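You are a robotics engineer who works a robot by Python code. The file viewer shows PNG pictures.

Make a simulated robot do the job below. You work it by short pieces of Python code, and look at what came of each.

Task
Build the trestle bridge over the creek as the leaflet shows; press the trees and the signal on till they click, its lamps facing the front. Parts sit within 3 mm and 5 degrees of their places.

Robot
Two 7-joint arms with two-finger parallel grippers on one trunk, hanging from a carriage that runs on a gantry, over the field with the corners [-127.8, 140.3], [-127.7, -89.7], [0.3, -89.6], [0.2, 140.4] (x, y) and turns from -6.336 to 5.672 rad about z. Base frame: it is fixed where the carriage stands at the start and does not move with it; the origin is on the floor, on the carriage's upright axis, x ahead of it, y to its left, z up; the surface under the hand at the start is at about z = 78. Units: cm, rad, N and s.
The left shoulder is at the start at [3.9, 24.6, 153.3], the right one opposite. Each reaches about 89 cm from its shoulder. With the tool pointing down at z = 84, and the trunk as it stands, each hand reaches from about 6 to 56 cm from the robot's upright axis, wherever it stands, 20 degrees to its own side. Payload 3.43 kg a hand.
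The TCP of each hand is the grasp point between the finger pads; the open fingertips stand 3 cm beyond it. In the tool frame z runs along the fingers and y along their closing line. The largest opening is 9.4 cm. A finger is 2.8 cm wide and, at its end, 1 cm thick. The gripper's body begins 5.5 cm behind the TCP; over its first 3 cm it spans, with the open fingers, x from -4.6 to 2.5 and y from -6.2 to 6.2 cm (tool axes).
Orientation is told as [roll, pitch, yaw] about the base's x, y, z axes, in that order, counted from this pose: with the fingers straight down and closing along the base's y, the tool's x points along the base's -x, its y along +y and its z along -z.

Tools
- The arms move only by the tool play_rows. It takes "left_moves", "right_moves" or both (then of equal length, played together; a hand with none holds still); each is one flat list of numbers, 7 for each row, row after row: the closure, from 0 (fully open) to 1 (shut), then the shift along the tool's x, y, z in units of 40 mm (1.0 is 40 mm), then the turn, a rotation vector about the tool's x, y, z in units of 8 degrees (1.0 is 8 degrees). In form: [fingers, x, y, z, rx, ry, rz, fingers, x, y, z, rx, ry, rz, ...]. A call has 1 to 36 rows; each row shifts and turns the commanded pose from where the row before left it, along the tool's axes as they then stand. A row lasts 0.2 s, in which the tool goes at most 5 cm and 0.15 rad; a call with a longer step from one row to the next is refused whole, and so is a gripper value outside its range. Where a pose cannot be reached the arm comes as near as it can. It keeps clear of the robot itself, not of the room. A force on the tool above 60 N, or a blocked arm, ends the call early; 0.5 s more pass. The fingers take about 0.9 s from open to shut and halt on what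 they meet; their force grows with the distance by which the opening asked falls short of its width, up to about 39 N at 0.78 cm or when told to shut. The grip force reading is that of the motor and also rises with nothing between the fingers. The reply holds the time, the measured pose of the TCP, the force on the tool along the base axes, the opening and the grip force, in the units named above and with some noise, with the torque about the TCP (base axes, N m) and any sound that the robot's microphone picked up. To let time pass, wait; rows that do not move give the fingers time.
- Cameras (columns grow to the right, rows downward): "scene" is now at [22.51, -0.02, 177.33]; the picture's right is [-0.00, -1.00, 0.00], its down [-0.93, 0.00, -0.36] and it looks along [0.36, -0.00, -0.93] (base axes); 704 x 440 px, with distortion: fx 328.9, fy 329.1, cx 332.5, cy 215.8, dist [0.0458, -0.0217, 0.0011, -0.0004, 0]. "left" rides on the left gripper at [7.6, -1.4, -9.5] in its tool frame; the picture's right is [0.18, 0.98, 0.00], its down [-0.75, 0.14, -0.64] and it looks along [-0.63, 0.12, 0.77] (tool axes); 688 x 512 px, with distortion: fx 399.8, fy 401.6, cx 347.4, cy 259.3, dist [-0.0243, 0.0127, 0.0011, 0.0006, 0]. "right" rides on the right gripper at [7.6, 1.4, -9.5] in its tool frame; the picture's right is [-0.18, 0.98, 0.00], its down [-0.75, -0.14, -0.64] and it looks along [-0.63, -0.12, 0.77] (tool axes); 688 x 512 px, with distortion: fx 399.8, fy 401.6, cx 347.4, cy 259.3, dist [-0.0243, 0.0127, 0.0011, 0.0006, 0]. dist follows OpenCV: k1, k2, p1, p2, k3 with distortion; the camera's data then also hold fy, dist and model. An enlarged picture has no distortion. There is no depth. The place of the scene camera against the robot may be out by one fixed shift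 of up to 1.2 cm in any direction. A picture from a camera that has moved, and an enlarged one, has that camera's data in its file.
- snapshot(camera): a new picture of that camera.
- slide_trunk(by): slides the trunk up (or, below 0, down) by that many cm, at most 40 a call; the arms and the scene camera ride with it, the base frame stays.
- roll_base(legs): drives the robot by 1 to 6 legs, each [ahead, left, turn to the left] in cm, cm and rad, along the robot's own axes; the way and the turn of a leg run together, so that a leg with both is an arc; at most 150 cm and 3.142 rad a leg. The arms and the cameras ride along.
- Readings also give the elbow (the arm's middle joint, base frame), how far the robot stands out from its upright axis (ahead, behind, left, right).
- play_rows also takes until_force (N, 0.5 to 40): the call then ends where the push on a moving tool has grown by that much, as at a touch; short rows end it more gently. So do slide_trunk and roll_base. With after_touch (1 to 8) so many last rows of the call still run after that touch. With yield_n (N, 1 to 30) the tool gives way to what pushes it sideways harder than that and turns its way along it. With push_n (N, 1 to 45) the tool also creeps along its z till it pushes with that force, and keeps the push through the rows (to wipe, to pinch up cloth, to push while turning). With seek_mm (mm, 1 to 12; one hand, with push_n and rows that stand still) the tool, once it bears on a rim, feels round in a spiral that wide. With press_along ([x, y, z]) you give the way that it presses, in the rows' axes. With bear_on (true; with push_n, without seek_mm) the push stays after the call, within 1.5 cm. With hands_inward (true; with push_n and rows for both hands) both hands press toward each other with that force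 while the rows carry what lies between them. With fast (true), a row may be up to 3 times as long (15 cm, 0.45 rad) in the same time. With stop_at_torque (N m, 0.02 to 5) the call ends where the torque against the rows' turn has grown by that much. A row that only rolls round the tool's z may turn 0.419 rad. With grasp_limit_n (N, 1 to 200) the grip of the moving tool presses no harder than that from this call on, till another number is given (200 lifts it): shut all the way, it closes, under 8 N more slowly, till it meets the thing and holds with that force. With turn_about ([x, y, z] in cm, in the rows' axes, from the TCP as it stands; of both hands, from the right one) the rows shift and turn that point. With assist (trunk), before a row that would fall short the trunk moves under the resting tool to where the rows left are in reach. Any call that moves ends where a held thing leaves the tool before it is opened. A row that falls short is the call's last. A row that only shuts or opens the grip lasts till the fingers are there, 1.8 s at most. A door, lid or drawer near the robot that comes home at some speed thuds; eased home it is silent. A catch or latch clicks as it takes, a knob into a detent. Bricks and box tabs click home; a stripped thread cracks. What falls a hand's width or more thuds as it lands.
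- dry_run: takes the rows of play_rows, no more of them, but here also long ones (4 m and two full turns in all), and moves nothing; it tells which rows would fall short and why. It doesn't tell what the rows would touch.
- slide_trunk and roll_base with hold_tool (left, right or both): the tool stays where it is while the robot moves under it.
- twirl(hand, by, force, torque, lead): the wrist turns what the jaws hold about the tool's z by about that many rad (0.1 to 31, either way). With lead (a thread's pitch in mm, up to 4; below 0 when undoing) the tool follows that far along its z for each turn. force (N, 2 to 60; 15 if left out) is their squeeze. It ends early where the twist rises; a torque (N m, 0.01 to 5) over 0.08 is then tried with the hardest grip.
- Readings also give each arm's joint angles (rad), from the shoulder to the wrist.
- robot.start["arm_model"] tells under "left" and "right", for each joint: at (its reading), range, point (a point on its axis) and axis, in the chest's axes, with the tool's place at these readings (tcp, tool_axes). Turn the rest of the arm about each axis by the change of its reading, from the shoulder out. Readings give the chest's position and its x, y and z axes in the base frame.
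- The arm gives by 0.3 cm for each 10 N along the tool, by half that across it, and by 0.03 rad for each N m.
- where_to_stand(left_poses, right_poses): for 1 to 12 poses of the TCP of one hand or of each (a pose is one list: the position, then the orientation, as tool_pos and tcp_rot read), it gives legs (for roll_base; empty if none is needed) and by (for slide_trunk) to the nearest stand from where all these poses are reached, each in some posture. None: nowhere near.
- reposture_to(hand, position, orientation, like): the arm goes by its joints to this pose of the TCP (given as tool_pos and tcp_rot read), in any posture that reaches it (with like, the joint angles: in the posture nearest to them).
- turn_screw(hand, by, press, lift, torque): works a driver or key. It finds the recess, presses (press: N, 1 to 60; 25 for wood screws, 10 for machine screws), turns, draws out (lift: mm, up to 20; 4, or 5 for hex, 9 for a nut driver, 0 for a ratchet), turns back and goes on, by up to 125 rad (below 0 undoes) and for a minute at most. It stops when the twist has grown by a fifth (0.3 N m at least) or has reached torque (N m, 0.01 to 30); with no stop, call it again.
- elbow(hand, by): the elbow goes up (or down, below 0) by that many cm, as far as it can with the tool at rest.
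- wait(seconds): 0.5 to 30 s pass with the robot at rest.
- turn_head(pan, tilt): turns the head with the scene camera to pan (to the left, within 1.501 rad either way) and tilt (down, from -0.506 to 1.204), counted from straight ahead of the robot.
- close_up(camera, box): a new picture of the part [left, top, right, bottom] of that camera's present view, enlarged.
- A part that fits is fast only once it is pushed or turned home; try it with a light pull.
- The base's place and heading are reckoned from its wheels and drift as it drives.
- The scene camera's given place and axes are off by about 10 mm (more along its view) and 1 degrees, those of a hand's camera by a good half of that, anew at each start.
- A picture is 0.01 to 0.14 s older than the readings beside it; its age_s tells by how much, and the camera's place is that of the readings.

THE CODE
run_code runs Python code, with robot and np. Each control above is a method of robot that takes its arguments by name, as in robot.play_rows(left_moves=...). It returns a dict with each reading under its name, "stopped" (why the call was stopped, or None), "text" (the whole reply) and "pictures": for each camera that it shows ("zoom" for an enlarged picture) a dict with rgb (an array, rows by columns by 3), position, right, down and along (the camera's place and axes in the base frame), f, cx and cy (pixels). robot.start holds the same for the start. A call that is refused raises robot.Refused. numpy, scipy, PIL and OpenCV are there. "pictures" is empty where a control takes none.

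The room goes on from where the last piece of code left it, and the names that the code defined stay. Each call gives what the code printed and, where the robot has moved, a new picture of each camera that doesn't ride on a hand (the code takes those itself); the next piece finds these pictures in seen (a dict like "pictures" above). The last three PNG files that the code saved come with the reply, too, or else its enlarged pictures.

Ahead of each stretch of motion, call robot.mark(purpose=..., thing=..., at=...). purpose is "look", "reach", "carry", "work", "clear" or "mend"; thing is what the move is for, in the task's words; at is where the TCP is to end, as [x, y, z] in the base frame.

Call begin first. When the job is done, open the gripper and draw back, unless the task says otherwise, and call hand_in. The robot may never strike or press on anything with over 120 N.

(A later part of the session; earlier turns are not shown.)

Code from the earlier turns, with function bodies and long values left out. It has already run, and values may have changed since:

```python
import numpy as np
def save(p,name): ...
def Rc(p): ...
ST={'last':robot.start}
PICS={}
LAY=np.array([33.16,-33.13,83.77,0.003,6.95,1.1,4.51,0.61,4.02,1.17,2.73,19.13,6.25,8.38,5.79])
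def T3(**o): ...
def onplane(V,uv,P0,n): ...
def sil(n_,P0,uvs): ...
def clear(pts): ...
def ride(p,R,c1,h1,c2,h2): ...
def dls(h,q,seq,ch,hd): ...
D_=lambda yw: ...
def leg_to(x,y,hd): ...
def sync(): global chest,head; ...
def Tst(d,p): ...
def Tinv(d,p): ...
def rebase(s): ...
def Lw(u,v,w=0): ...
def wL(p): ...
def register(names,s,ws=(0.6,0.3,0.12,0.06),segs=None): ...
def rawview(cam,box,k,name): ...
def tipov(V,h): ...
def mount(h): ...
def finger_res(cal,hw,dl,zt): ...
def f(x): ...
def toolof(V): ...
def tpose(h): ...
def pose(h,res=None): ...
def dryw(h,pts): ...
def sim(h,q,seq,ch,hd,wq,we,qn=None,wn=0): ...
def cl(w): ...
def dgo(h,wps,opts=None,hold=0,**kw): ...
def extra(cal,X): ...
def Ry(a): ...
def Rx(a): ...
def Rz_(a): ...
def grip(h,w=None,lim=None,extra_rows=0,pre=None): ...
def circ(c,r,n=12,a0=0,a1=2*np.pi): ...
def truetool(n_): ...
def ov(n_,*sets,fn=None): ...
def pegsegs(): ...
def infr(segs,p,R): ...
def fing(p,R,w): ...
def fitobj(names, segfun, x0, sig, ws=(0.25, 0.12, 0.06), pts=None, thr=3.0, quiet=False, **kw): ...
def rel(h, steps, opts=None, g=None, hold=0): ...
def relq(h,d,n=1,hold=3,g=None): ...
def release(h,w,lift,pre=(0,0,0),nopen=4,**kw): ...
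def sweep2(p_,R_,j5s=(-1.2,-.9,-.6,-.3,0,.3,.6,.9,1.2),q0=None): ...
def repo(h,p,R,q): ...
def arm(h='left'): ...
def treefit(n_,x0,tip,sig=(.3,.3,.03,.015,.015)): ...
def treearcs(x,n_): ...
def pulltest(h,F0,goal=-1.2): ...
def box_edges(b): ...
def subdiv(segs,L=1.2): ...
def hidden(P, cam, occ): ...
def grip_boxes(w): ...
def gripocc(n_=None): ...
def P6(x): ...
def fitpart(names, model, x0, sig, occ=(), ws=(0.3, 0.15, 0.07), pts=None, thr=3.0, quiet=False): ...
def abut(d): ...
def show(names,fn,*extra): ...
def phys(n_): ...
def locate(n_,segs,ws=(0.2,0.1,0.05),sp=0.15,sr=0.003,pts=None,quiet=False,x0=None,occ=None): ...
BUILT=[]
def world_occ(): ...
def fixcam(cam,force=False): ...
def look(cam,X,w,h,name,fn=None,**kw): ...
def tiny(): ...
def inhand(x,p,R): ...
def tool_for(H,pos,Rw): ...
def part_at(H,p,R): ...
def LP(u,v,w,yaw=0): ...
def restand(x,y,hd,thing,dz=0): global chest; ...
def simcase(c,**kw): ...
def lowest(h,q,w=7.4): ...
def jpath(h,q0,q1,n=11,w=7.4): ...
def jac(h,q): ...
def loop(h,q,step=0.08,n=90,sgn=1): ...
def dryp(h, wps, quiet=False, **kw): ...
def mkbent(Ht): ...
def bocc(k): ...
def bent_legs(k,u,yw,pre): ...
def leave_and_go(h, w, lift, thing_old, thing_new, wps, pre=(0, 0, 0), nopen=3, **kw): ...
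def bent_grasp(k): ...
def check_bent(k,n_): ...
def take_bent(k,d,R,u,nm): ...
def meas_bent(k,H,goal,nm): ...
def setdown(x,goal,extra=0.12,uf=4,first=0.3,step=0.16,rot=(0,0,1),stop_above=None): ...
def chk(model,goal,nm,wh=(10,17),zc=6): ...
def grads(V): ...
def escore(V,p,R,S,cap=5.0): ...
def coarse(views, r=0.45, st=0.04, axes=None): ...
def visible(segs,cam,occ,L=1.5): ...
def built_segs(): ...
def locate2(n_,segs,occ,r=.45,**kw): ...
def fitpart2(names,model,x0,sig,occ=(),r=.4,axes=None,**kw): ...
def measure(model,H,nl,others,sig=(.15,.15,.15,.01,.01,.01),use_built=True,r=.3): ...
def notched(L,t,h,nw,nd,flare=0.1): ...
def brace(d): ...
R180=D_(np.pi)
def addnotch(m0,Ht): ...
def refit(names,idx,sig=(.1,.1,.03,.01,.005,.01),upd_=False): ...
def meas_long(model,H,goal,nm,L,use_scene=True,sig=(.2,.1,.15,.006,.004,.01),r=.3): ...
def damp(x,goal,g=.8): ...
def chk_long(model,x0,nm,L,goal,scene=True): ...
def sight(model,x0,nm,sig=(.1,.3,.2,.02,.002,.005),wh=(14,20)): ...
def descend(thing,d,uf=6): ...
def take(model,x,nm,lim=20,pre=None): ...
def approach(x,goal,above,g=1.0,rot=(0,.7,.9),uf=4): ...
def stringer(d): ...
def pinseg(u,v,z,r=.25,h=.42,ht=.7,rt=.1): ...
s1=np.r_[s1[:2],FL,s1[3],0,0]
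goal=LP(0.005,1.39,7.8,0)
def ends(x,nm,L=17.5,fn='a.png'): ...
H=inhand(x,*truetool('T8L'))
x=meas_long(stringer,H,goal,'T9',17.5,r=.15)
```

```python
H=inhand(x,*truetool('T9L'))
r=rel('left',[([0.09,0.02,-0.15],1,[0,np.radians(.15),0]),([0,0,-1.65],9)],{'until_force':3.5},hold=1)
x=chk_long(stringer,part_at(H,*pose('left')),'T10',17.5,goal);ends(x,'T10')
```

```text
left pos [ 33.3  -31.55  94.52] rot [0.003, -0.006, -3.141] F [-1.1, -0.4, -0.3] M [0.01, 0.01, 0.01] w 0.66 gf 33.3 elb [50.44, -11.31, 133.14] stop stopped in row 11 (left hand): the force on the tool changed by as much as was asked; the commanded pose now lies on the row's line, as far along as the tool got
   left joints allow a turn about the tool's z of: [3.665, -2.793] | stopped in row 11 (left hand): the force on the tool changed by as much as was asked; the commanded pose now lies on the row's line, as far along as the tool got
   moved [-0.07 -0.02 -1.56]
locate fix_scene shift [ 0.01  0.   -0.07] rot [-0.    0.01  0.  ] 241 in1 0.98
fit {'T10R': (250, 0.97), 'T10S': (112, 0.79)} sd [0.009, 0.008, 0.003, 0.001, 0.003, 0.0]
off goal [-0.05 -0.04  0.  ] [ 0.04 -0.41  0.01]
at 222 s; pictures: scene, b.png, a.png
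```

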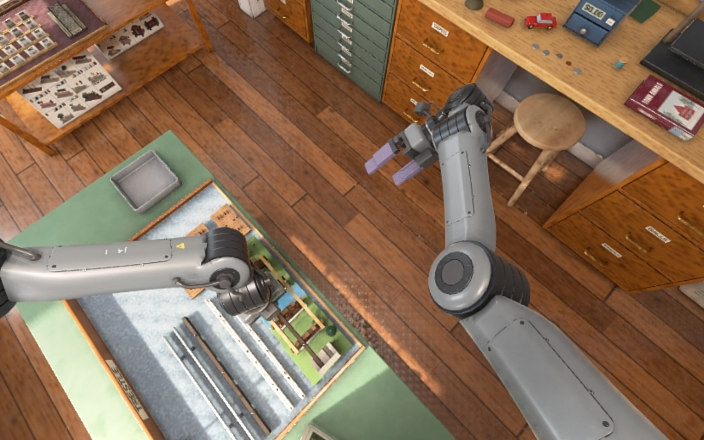

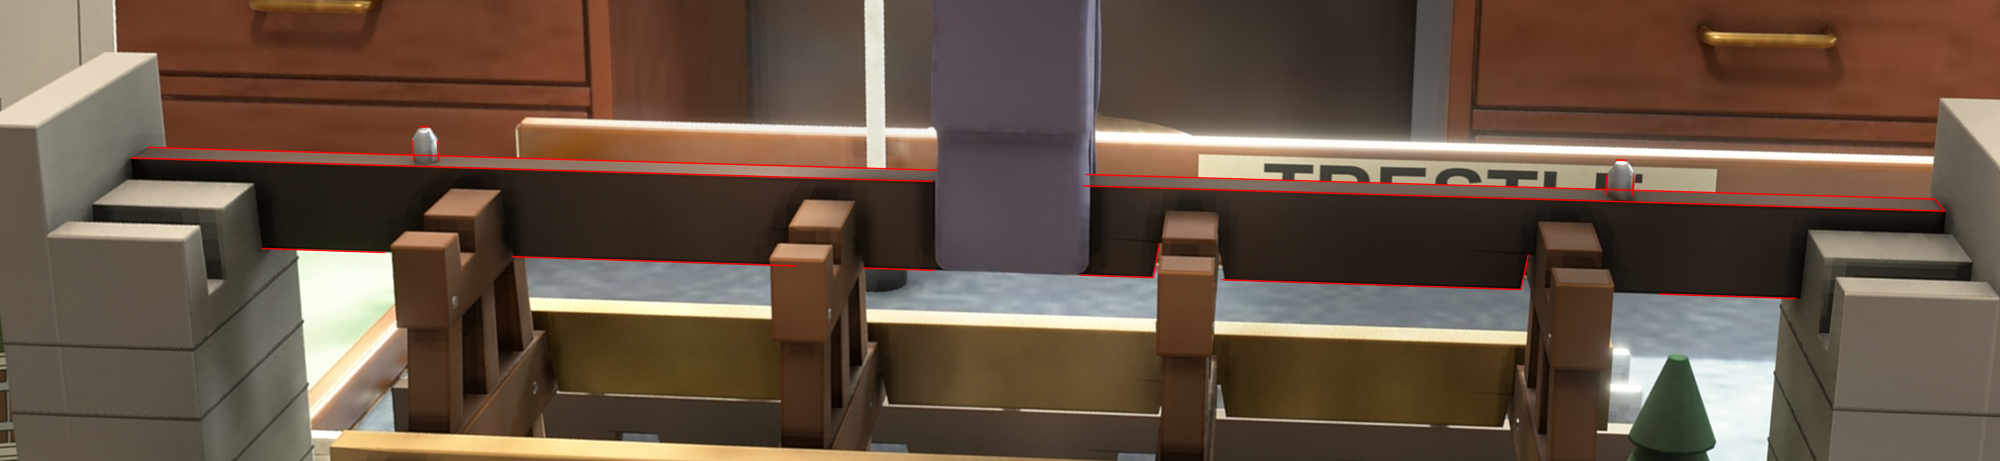

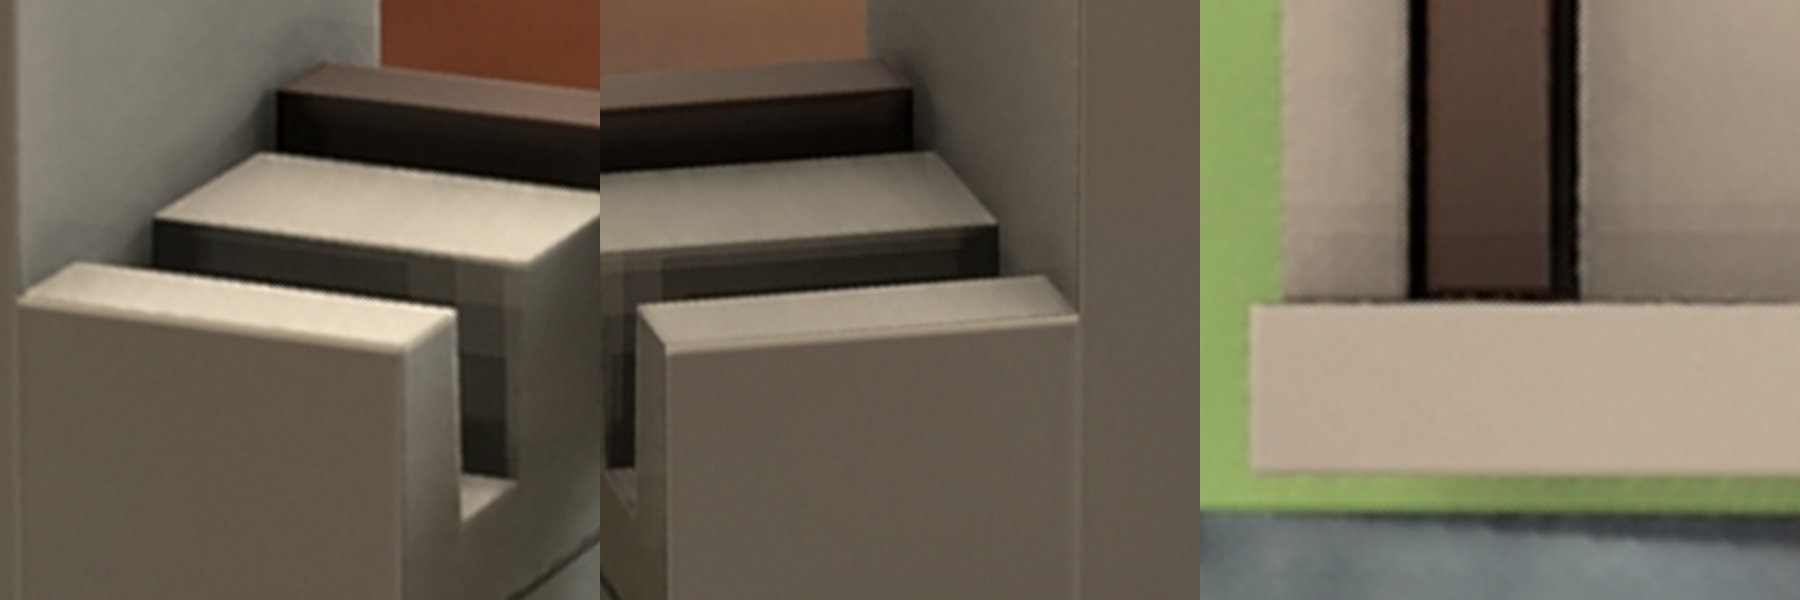

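```python
BUILT.append((np.r_[-0.05,1.36,7.8,0,0,0],stringer))
Rb=D_(np.pi+s1[3]+0.002);p,R=pose('left')
r=leave_and_go('left',2.2,4.0,'stringer','stringer',[((32.3,-22,97),R180,cl(2.2)),((s1[0],s1[1]-.3,90),Rb,cl(2.2)),((s1[0],s1[1],86.5),Rb,cl(2.2))],blend=3,nopen=2)
x,p,R=sight(stringer,s1+[0,0,.1,0,0,0],'T11L',sig=(.01,.3,.01,.02,.002,.005))
look('right',Lw(0,0,5),42,18,'RBR',px=2000);look('scene',Lw(0,0,5),16,42,'SBR',px=1800)
refit(['SBR','RBR'],range(len(BUILT)),upd_=True)
```

```text
left pos [ 31.42 -12.38  86.24] rot [0.001, -0.001, -3.139] F [-0.1, -0.2, -0.5] M [0.0, -0.04, 0.01] w 2.18 gf 0.0 elb [48.41, 3.8, 132.03] stop None
   left joints allow a turn about the tool's z of: [2.967, -3.491]
   q [0.881, 1.033, -2.159, 1.998, -0.468, -0.724, -0.183] card clearance 21.1 tool [ 31.47 -12.44  86.37] chest z 145.92
fit {'T11L': (129, 0.89)} sd [0.01, 0.003, 0.01, 0.001, 0.002, 0.005]
part - tool [ 0.05  0.12 -7.17] yaw diff -0.34 seen - known [-0.04  0.11  0.  ]
locate fix_scene shift [ 0.01 -0.   -0.03] rot [-0.    0.01 -0.  ] 288 in1 0.99
0 [16.83 -0.02 -0.01] [-0.28 -0.14 -0.  ] top [16.83  0.01 11.29]
1 [-16.85  -0.02  -0.  ] [180.24  -0.17  -0.12] top [-16.82  -0.06  11.3 ]
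2 [-3.48 -0.02 -2.79] [0.17 0.01 0.  ] top [-3.48 -0.02  9.21]
3 [-10.51  -0.03   0.01] [-0.27  0.06  0.09] top [-10.5   -0.04   9.21]
4 [ 3.53 -0.02 -2.79] [0.27 0.1  0.  ] top [ 3.53 -0.04  9.21]
5 [10.54 -0.01  0.01] [-0.05 -0.04 -0.14] top [10.52 -0.01  9.21]
6 [0.02 3.87 4.01] [0.1  0.14 0.01] top [0.02 3.86 5.81]
7 [-0.01 -3.91  4.  ] [-0.02  0.56  0.  ] top [-0.01 -3.92  5.8 ]
8 [-0.04  1.36  7.8 ] [ 0.05 -0.08  0.02] top [-0.04  1.36  9.6 ]
at 226 s; pictures: scene, a.png
```

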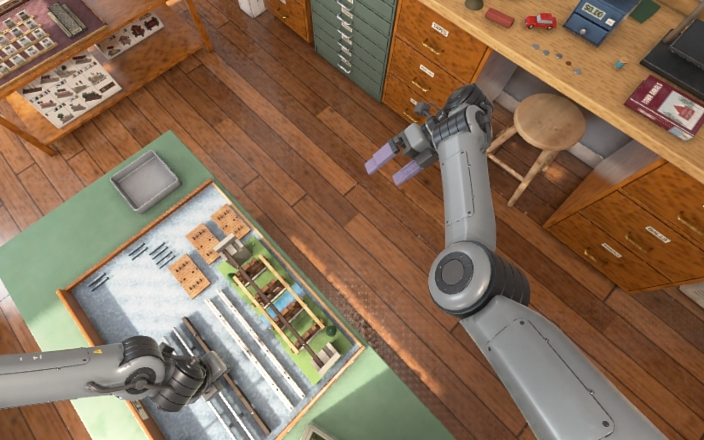

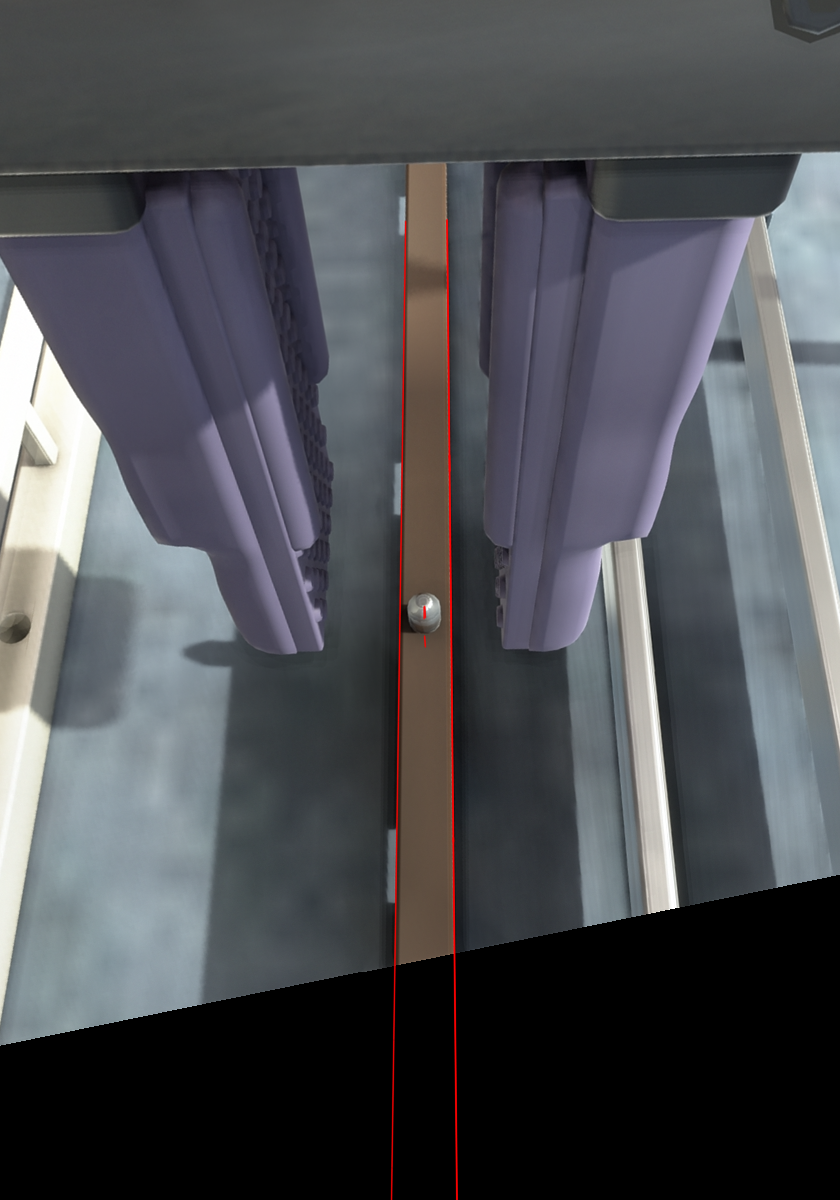

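```python
r=descend('stringer',np.array([0.05,0.12,-3.75]))
x,p,R=sight(stringer,s1+[0,0,.1,0,0,0],'T12L',sig=(.01,.3,.01,.02,.002,.005),wh=(10,14))
d=x[:3]-p
if abs(d[1])<.35 and not r['stopped']:
    H=take(stringer,x,'T13L',pre=(0,d[1],0) if abs(d[1])>.08 else None,lim=25)
    goal=LP(-0.02,-1.42,7.8,0)
    pt,Rt=tool_for(H,Lw(0.1,-1.45,12.3),Rz_(LAY[3])@Ry(np.radians(-.6)));p,R=pose('left')
    if 0.5<ST['last']['left_grip_width']<0.9:
        robot.mark(purpose='carry',thing='stringer',at=(pt-[0,0,4.5]).tolist())
        r=dgo('left',[(p+[0,-.5,7],R,1),((pt[0],-23,pt[2]+1.4),Rt,1),(pt+[0,0,1.4],Rt,1),(pt,Rt,1)],hold=2,blend=3)
        x=meas_long(stringer,H,goal,'T14',17.5);ends(x,'T14')
```

```text
left pos [ 31.57 -12.21  82.54] rot [0.001, -0.001, -3.139] F [0.3, 0.0, -0.2] M [-0.01, 0.01, -0.03] w 2.18 gf 0.0 elb [47.36, 2.6, 130.17] stop None
   left joints allow a turn about the tool's z of: [2.967, -5.585]
   moved [-0.01  0.17 -3.66]
fit {'T12L': (104, 0.75)} sd [0.01, 0.002, 0.01, 0.001, 0.001, 0.005]
part - tool [-0.02 -0.13 -3.5 ] yaw diff -0.33 seen - known [-0.12  0.03  0.  ]
left pos [ 31.6  -12.33  82.59] rot [0.001, -0.001, -3.139] F [-0.5, -0.8, -0.2] M [-0.02, 0.03, 0.02] w 0.7 gf 32.9 elb [47.76, 2.43, 130.05] stop None
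   left joints allow a turn about the tool's z of: [2.967, -5.585]
fit {'T13L': (43, 0.79)} sd [0.01, 0.008, 0.01, 0.002, 0.002, 0.002]
in hand [-0.17 -0.02  3.42] [179.89   0.07   0.4 ]
left pos [ 33.68 -34.54  99.12] rot [-0.004, 0.007, -3.141] F [-0.2, 0.0, -0.5] M [0.0, 0.02, -0.02] w 0.68 gf 33.3 elb [50.74, -14.17, 135.43] stop None
   left joints allow a turn about the tool's z of: [3.665, -2.443]
locate T14L shift [ 0.11 -0.12 -0.04] rot [-0.   -0.14  0.16] 438 in1 0.83
fit {'T14L': (36, 0.78), 'T14R': (327, 0.95), 'T14S': (132, 0.76)} sd [0.005, 0.004, 0.002, 0.0, 0.002, 0.0]
  predicted [ 0.19 -1.67 12.29] [-0.04  0.08 -0.58]  fitted [ 0.07 -1.68 12.23] [-0.03  0.1  -0.37]
  off goal [ 0.09 -0.26  4.43] [-0.03  0.1  -0.37]
at 232 s; pictures: scene, b.png, a.png
```

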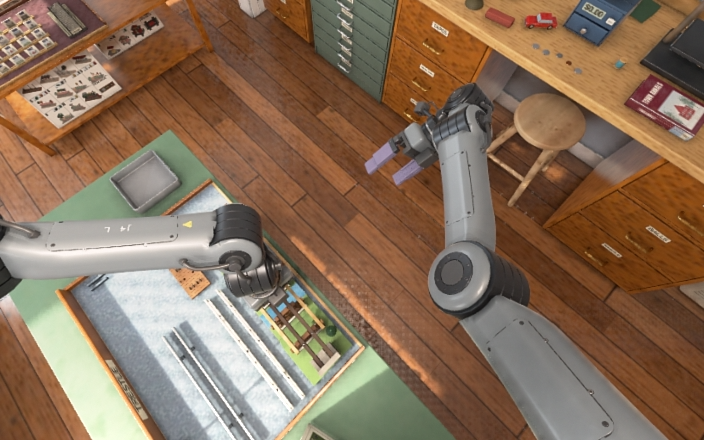

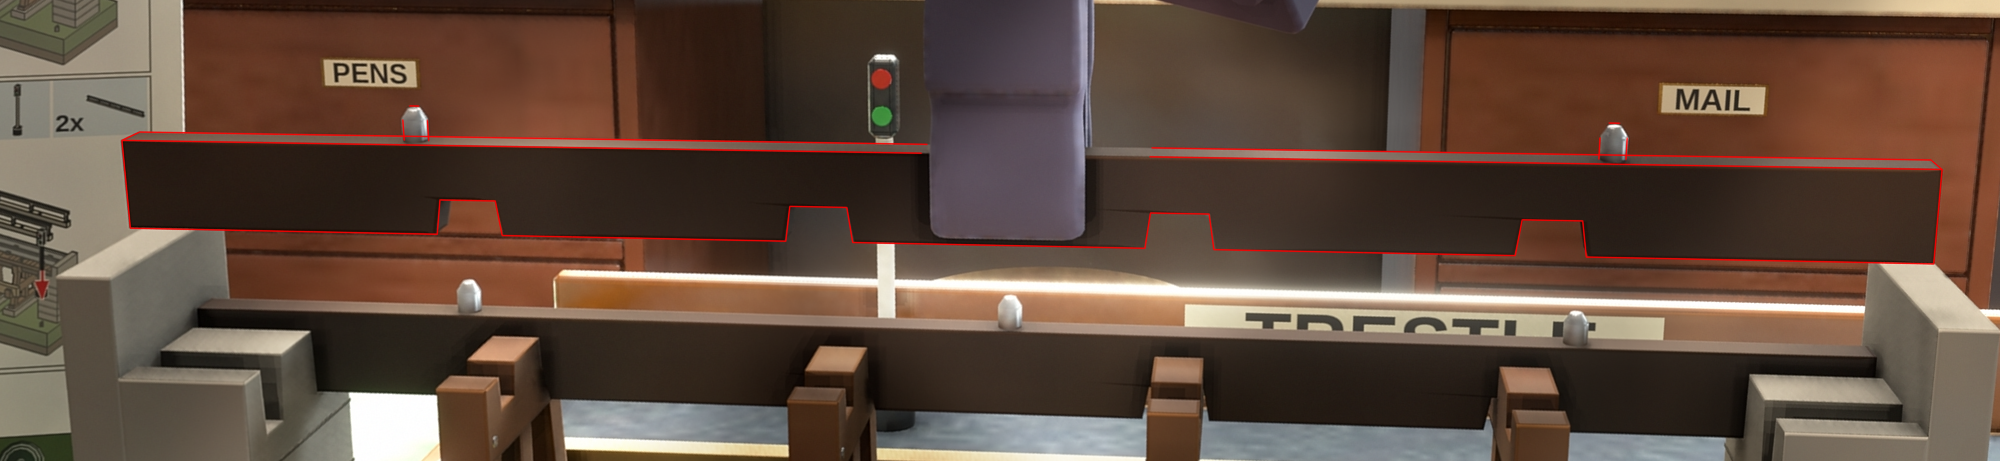

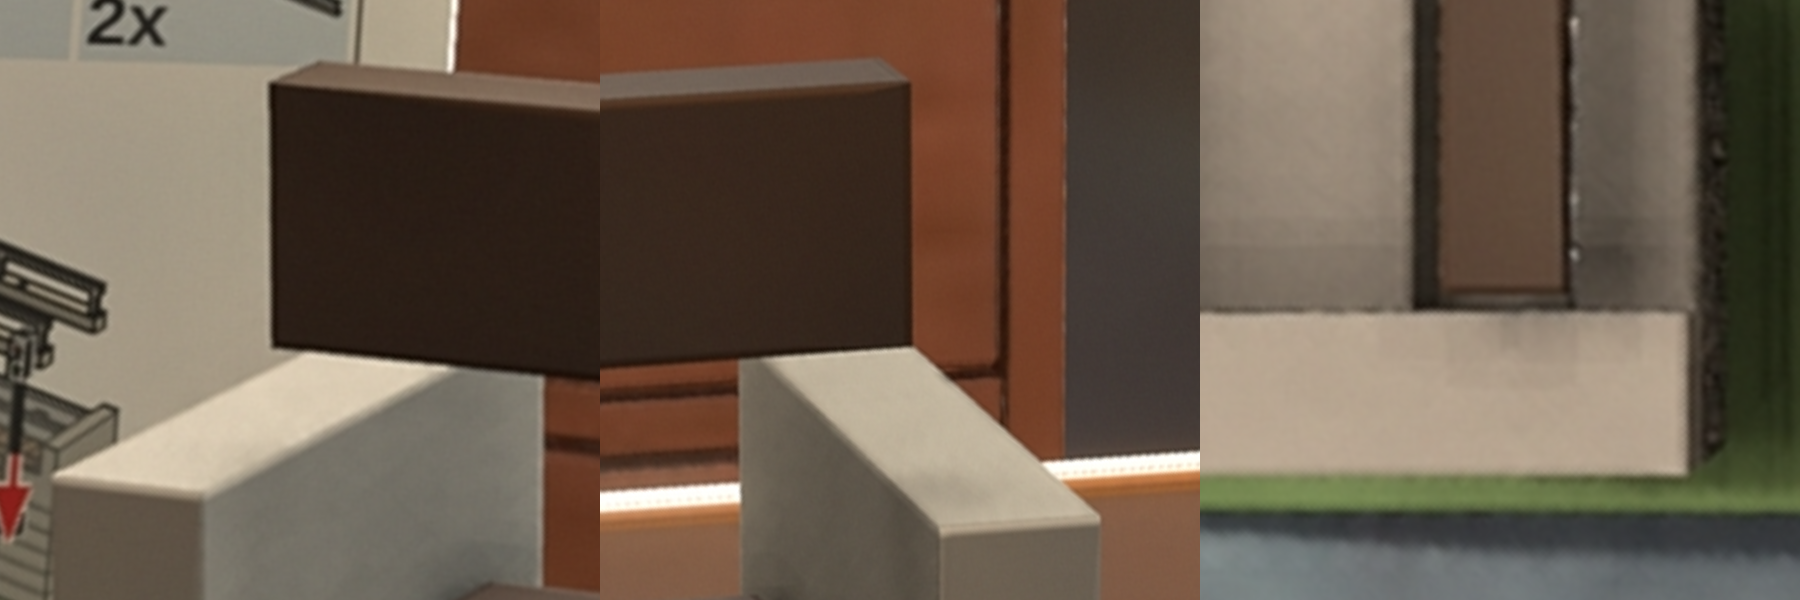

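```python
H=inhand(x,*truetool('T14L'))
r=rel('left',[([-0.01,0.23,-0.35],2),([0,0,-0.4],2)],{'until_force':3},hold=1)
x=meas_long(stringer,H,goal,'T15',17.5,r=.15);ends(x,'T15')
```

```text
left pos [ 33.63 -34.41  98.18] rot [-0.004, 0.007, -3.138] F [0.0, 0.3, -0.6] M [0.02, 0.03, -0.02] w 0.68 gf 33.2 elb [50.58, -13.97, 134.89] stop None
   left joints allow a turn about the tool's z of: [3.665, -2.443]
   moved [ 0.08  0.3  -0.95]
locate fix_scene shift [ 0.    0.   -0.06] rot [-0.01  0.01  0.  ] 158 in1 0.99
locate T15L shift [ 0.01 -0.17  0.05] rot [-0.1  -0.13  0.13] 425 in1 0.83
fit {'T15L': (32, 0.69), 'T15R': (326, 0.93), 'T15S': (132, 0.77)} sd [0.005, 0.004, 0.002, 0.0, 0.002, 0.0]
  predicted [ 0.05 -1.45 11.38] [ 0.05  0.08 -0.33]  fitted [ 0.04 -1.46 11.41] [ 0.15 -0.01 -0.3 ]
  off goal [ 0.06 -0.04  3.61] [ 0.15 -0.01 -0.3 ]
at 233 s; pictures: scene, b.png, a.png
```

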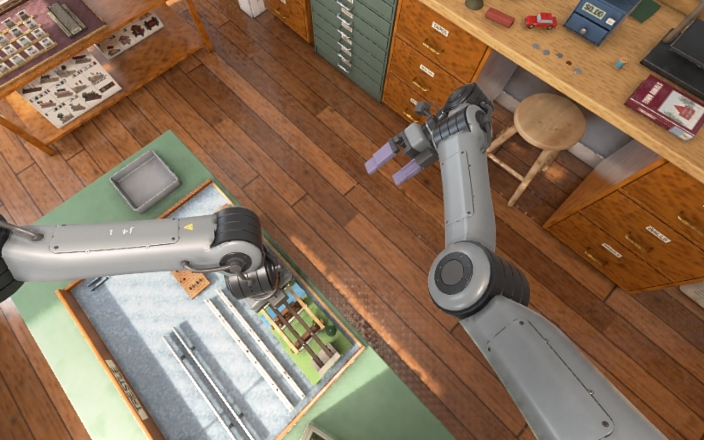

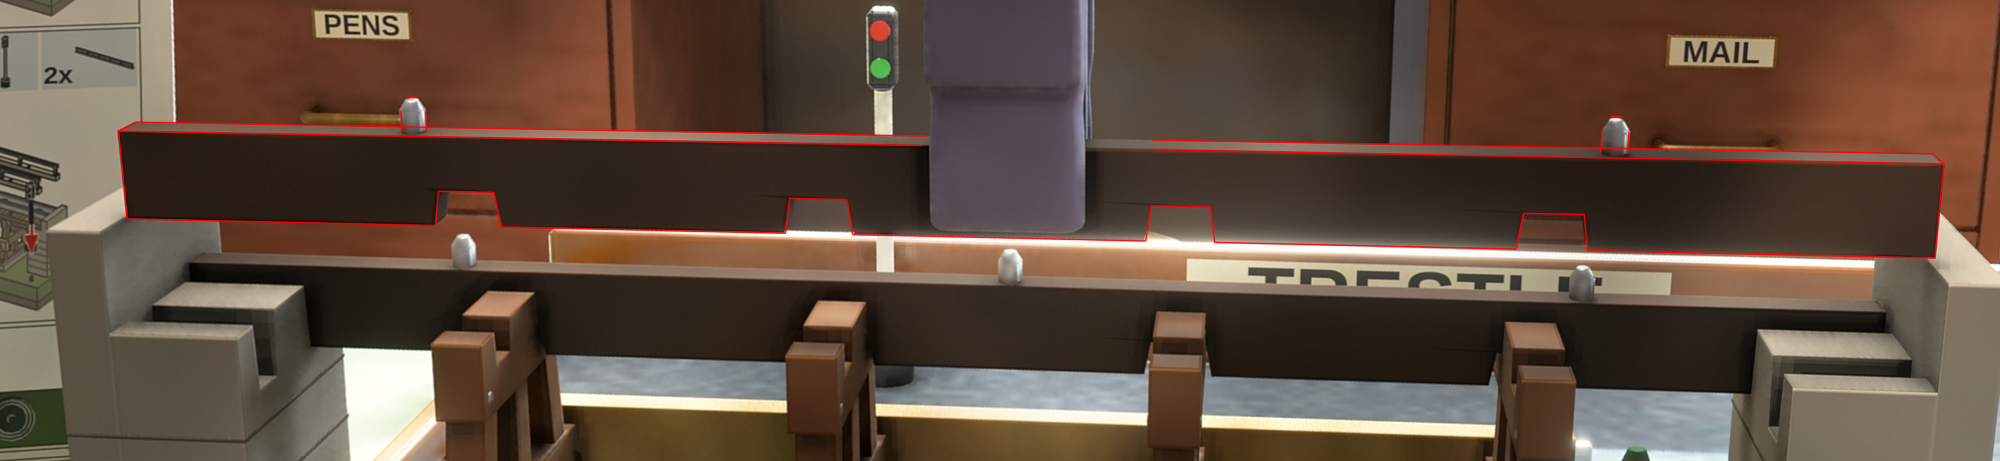

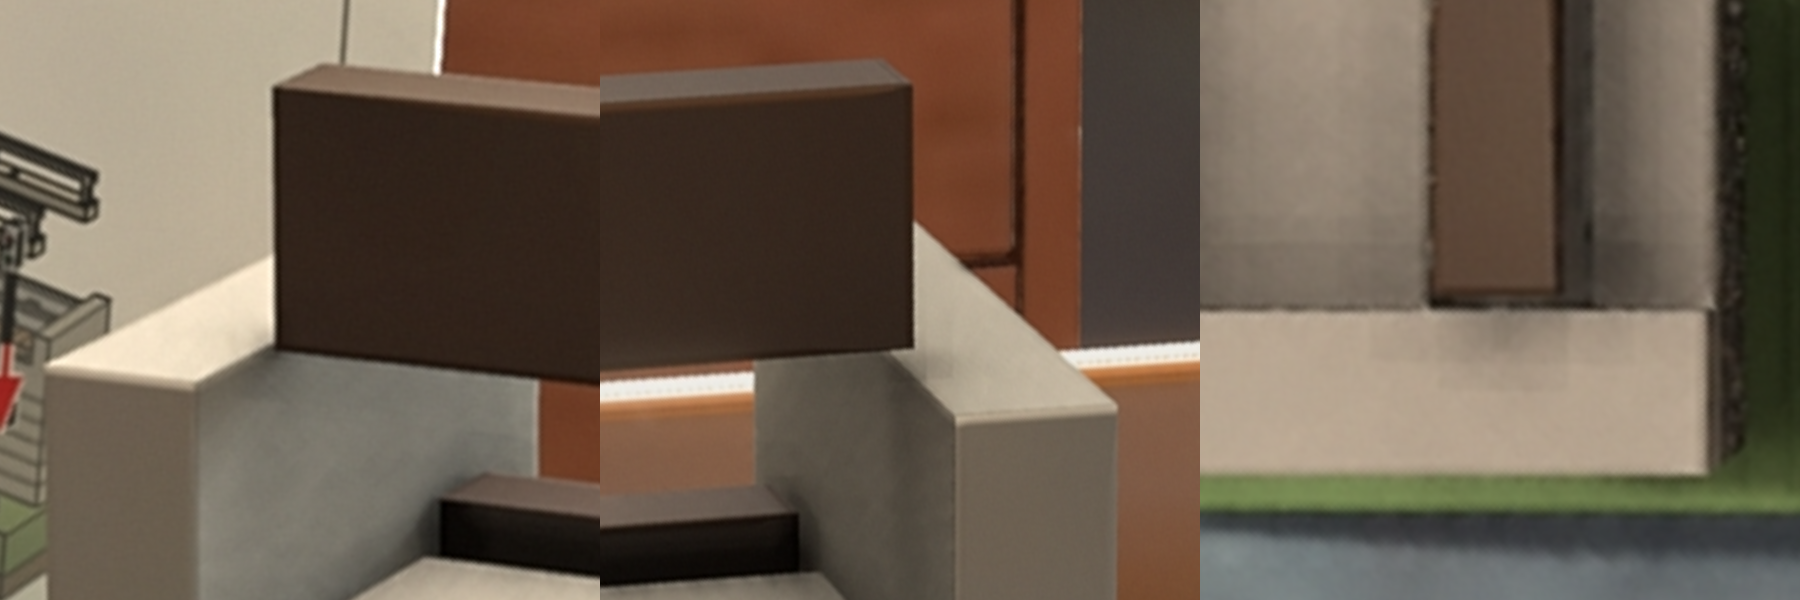

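```python
H=inhand(x,*truetool('T15L'))
r=rel('left',[([-0.03,0.02,-0.08],1),([-0.04,0,-0.06],1),([0,0,-0.36],3)],{'until_force':3},hold=1)
x=meas_long(stringer,H,goal,'T16',17.5,r=.15);ends(x,'T16')
```

```text
left pos [ 33.47 -34.35  97.81] rot [-0.004, 0.007, -3.139] F [-0.5, 0.2, 0.2] M [0.0, 0.01, 0.03] w 0.68 gf 32.8 elb [50.52, -13.69, 134.62] stop None
   left joints allow a turn about the tool's z of: [3.665, -2.618]
   moved [-0.09 -0.   -0.3 ]
locate fix_scene shift [ 0.    0.01 -0.03] rot [ 0.   -0.    0.01] 163 in1 0.98
locate T16L shift [ 0.1  -0.13 -0.02] rot [-0.02 -0.05  0.08] 426 in1 0.83
fit {'T16L': (34, 0.68), 'T16R': (327, 0.96), 'T16S': (123, 0.72)} sd [0.005, 0.004, 0.002, 0.0, 0.002, 0.0]
  predicted [ 0.03 -1.4  11.05] [ 0.08 -0.02 -0.33]  fitted [ 0.04 -1.4  11.02] [ 0.06  0.05 -0.35]
  off goal [0.06 0.02 3.22] [ 0.06  0.05 -0.35]
at 235 s; pictures: scene, b.png, a.png
```

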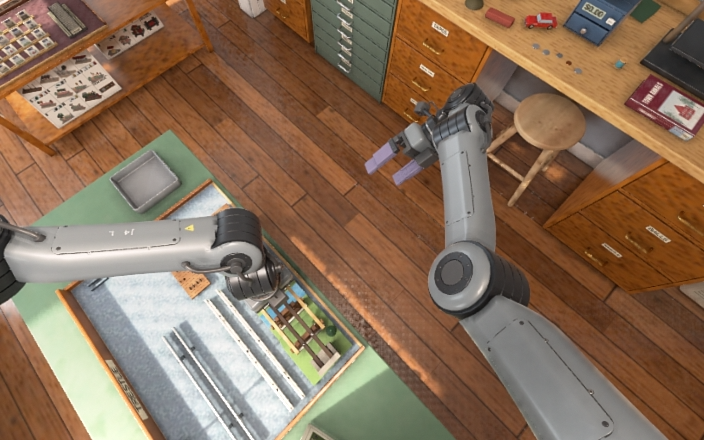

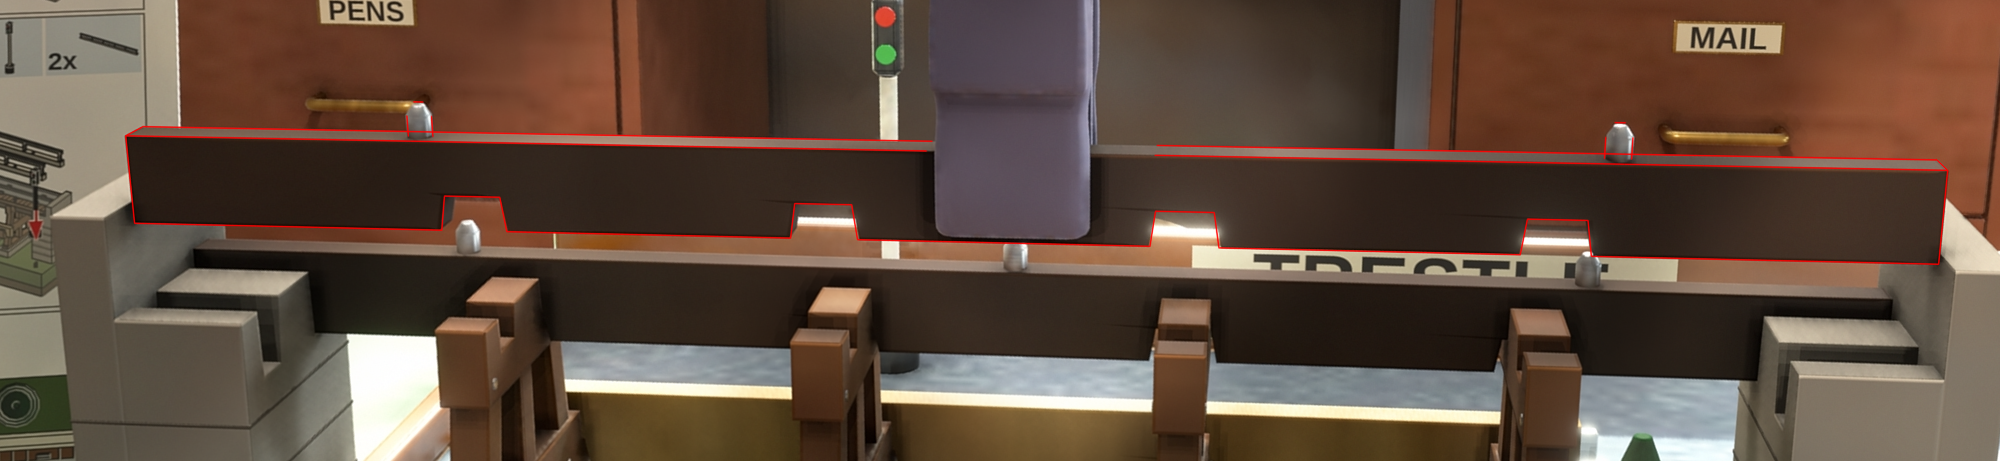

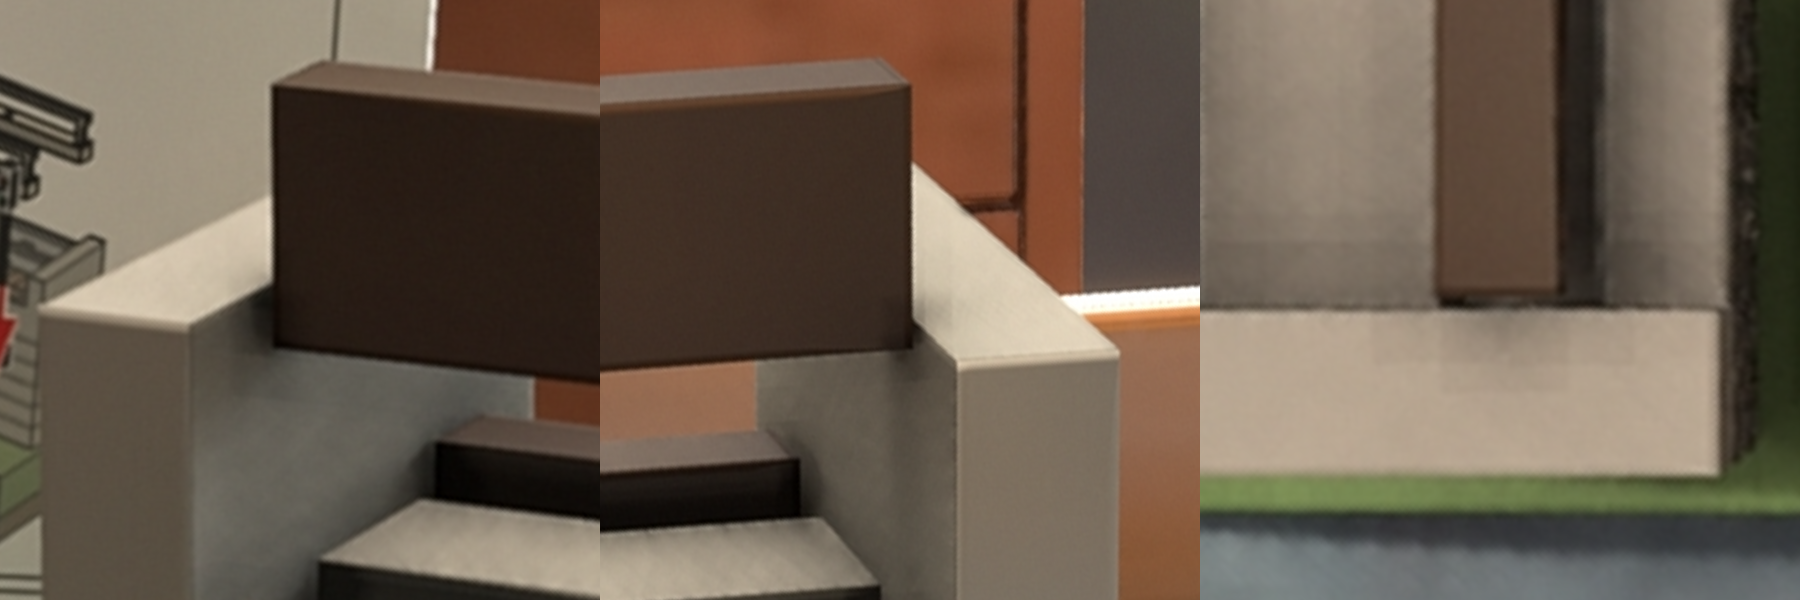

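```python
H=inhand(x,*truetool('T16L'))
r=rel('left',[([0.0,0.0,-0.4],2,[0,np.radians(.3),0]),([0,0,-1.15],4)],{'until_force':3},hold=1)
x=meas_long(stringer,H,goal,'T17',17.5,r=.15);H=inhand(x,*truetool('T17L'))
e=x[:3]-goal[:3]
if abs(e[0])<.15 and abs(e[1])<.15 and abs(np.degrees(x[3]-goal[3]))<.35 and not r['stopped']:
    r=rel('left',[([-e[0]+0.04,-e[1],-0.15],1,[0,-x[5]*.5,-(x[3]-goal[3])*.6]),([0,0,-(e[2]-.15+.1)],9)],{'until_force':3.5},hold=1)
    x=chk_long(stringer,part_at(H,*pose('left')),'T18',17.5,goal);ends(x,'T18')
```

```text
left pos [ 33.38 -34.22  96.31] rot [-0.004, 0.007, -3.139] F [0.8, -0.8, -1.3] M [-0.01, -0.01, 0.02] w 0.68 gf 32.7 elb [50.23, -13.64, 133.53] stop None
   left joints allow a turn about the tool's z of: [3.665, -2.618]
   moved [-0.19  0.12 -1.66]
locate T17L shift [ 0.2  -0.15  0.05] rot [-0.04 -0.14  0.07] 417 in1 0.83
fit {'T17L': (31, 0.74), 'T17R': (327, 0.81), 'T17S': (131, 0.73)} sd [0.005, 0.003, 0.002, 0.0, 0.002, 0.0]
  predicted [-0.04 -1.3   9.42] [ 0.04  0.07 -0.33]  fitted [-0.05 -1.31  9.43] [ 0.1   0.09 -0.31]
  off goal [-0.03  0.11  1.63] [ 0.1   0.09 -0.31]
left pos [ 33.51 -34.49  94.62] rot [-0.005, 0.0, -3.14] F [0.1, 0.8, 0.6] M [0.04, 0.03, 0.04] w 0.68 gf 33.8 elb [49.85, -13.82, 132.94] stop stopped in row 11 (left hand): the force on the tool changed by as much as was asked; the commanded pose now lies on the row's line, as far along as the tool got
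   left joints allow a turn about the tool's z of: [3.665, -2.618] | stopped in row 11 (left hand): the force on the tool changed by as much as was asked; the commanded pose now lies on the row's line, as far along as the tool got
   moved [ 0.34 -0.17 -1.64]
fit {'T18R': (252, 0.93), 'T18S': (116, 0.78)} sd [0.007, 0.007, 0.003, 0.001, 0.003, 0.0]
off goal [ 0.14 -0.04  0.01] [0.11 0.18 0.04]
at 239 s; pictures: scene, b.png, a.png
```

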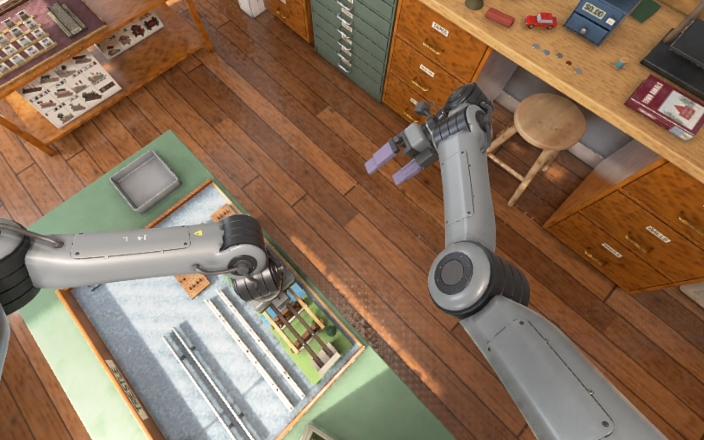

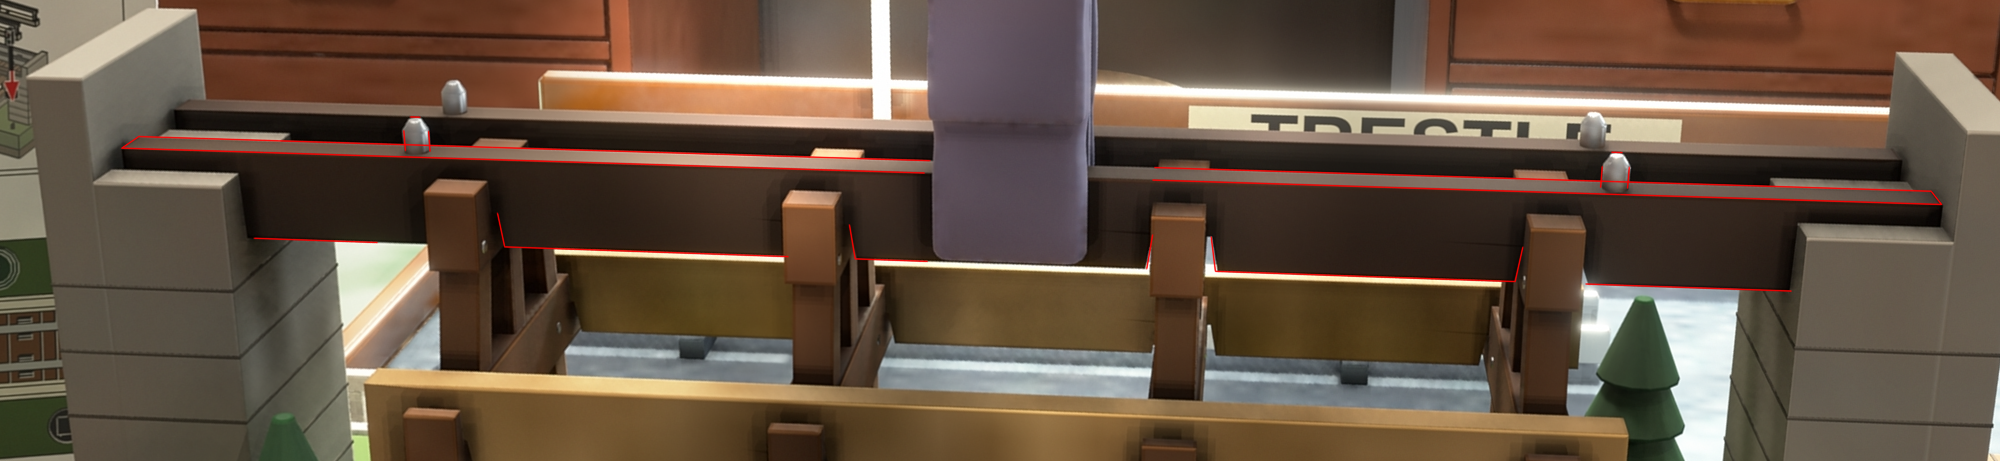

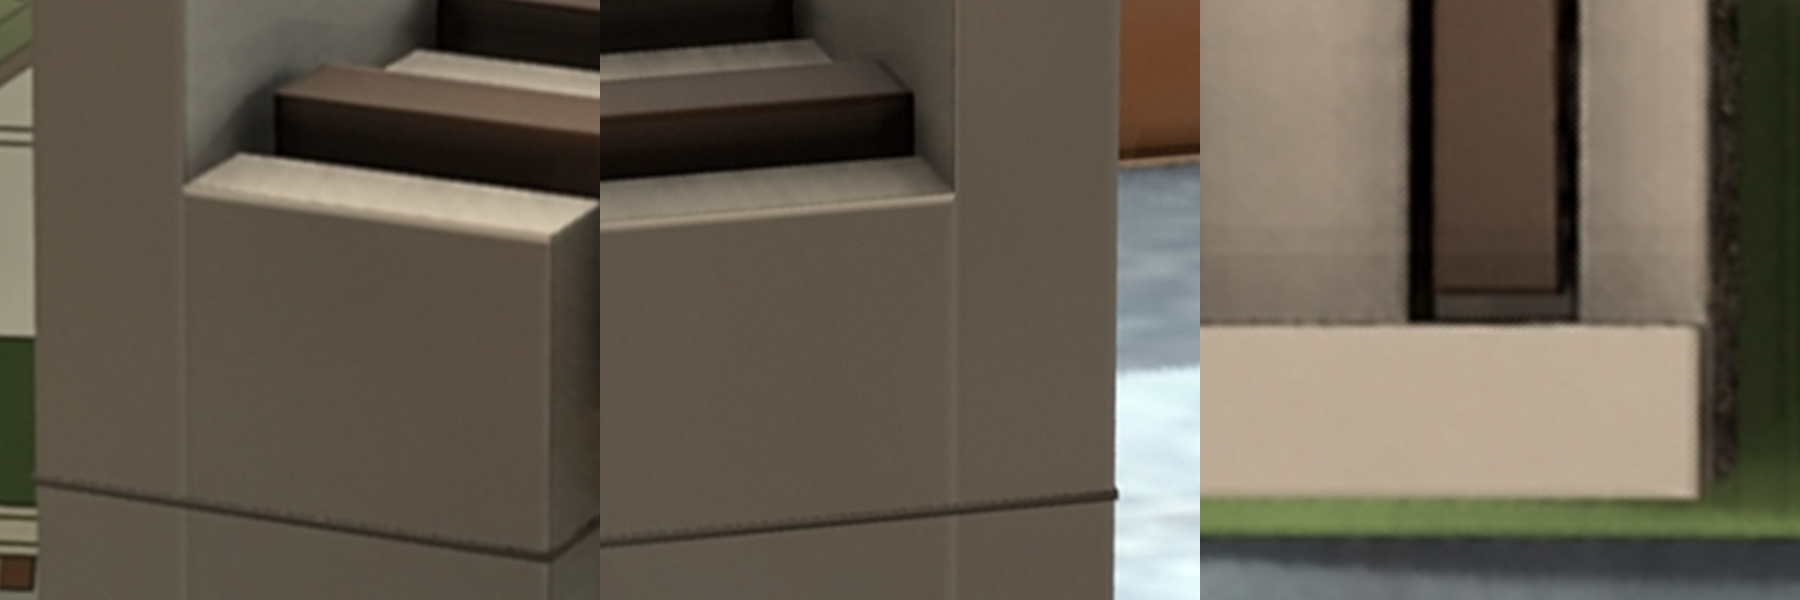

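```python
r=rel('left',[([-0.13,0.02,0.0],2)],hold=2)
x=chk_long(stringer,x,'T19',17.5,goal);print(wL(x[:3]))
save(PICS['SDK'],'a.png')
```

```text
left pos [ 33.51 -34.57  94.77] rot [-0.005, 0.0, -3.14] F [1.3, 1.0, -0.9] M [0.05, 0.02, -0.01] w 0.68 gf 32.6 elb [49.81, -13.81, 133.1] stop None
   left joints allow a turn about the tool's z of: [3.665, -2.618]
   moved [-0.15 -0.08  0.15]
locate fix_right shift [-0.    0.01  0.01] rot [ 0. -0.  0.] 317 in1 0.85
fit {'T19R': (268, 0.95), 'T19S': (114, 0.69)} sd [0.007, 0.009, 0.003, 0.001, 0.003, 0.0]
off goal [ 0.07 -0.08  0.1 ] [ 0.07  0.27 -0.01]
[ 0.05 -1.5   7.9 ]
at 240 s; pictures: scene, b.png, a.png
```

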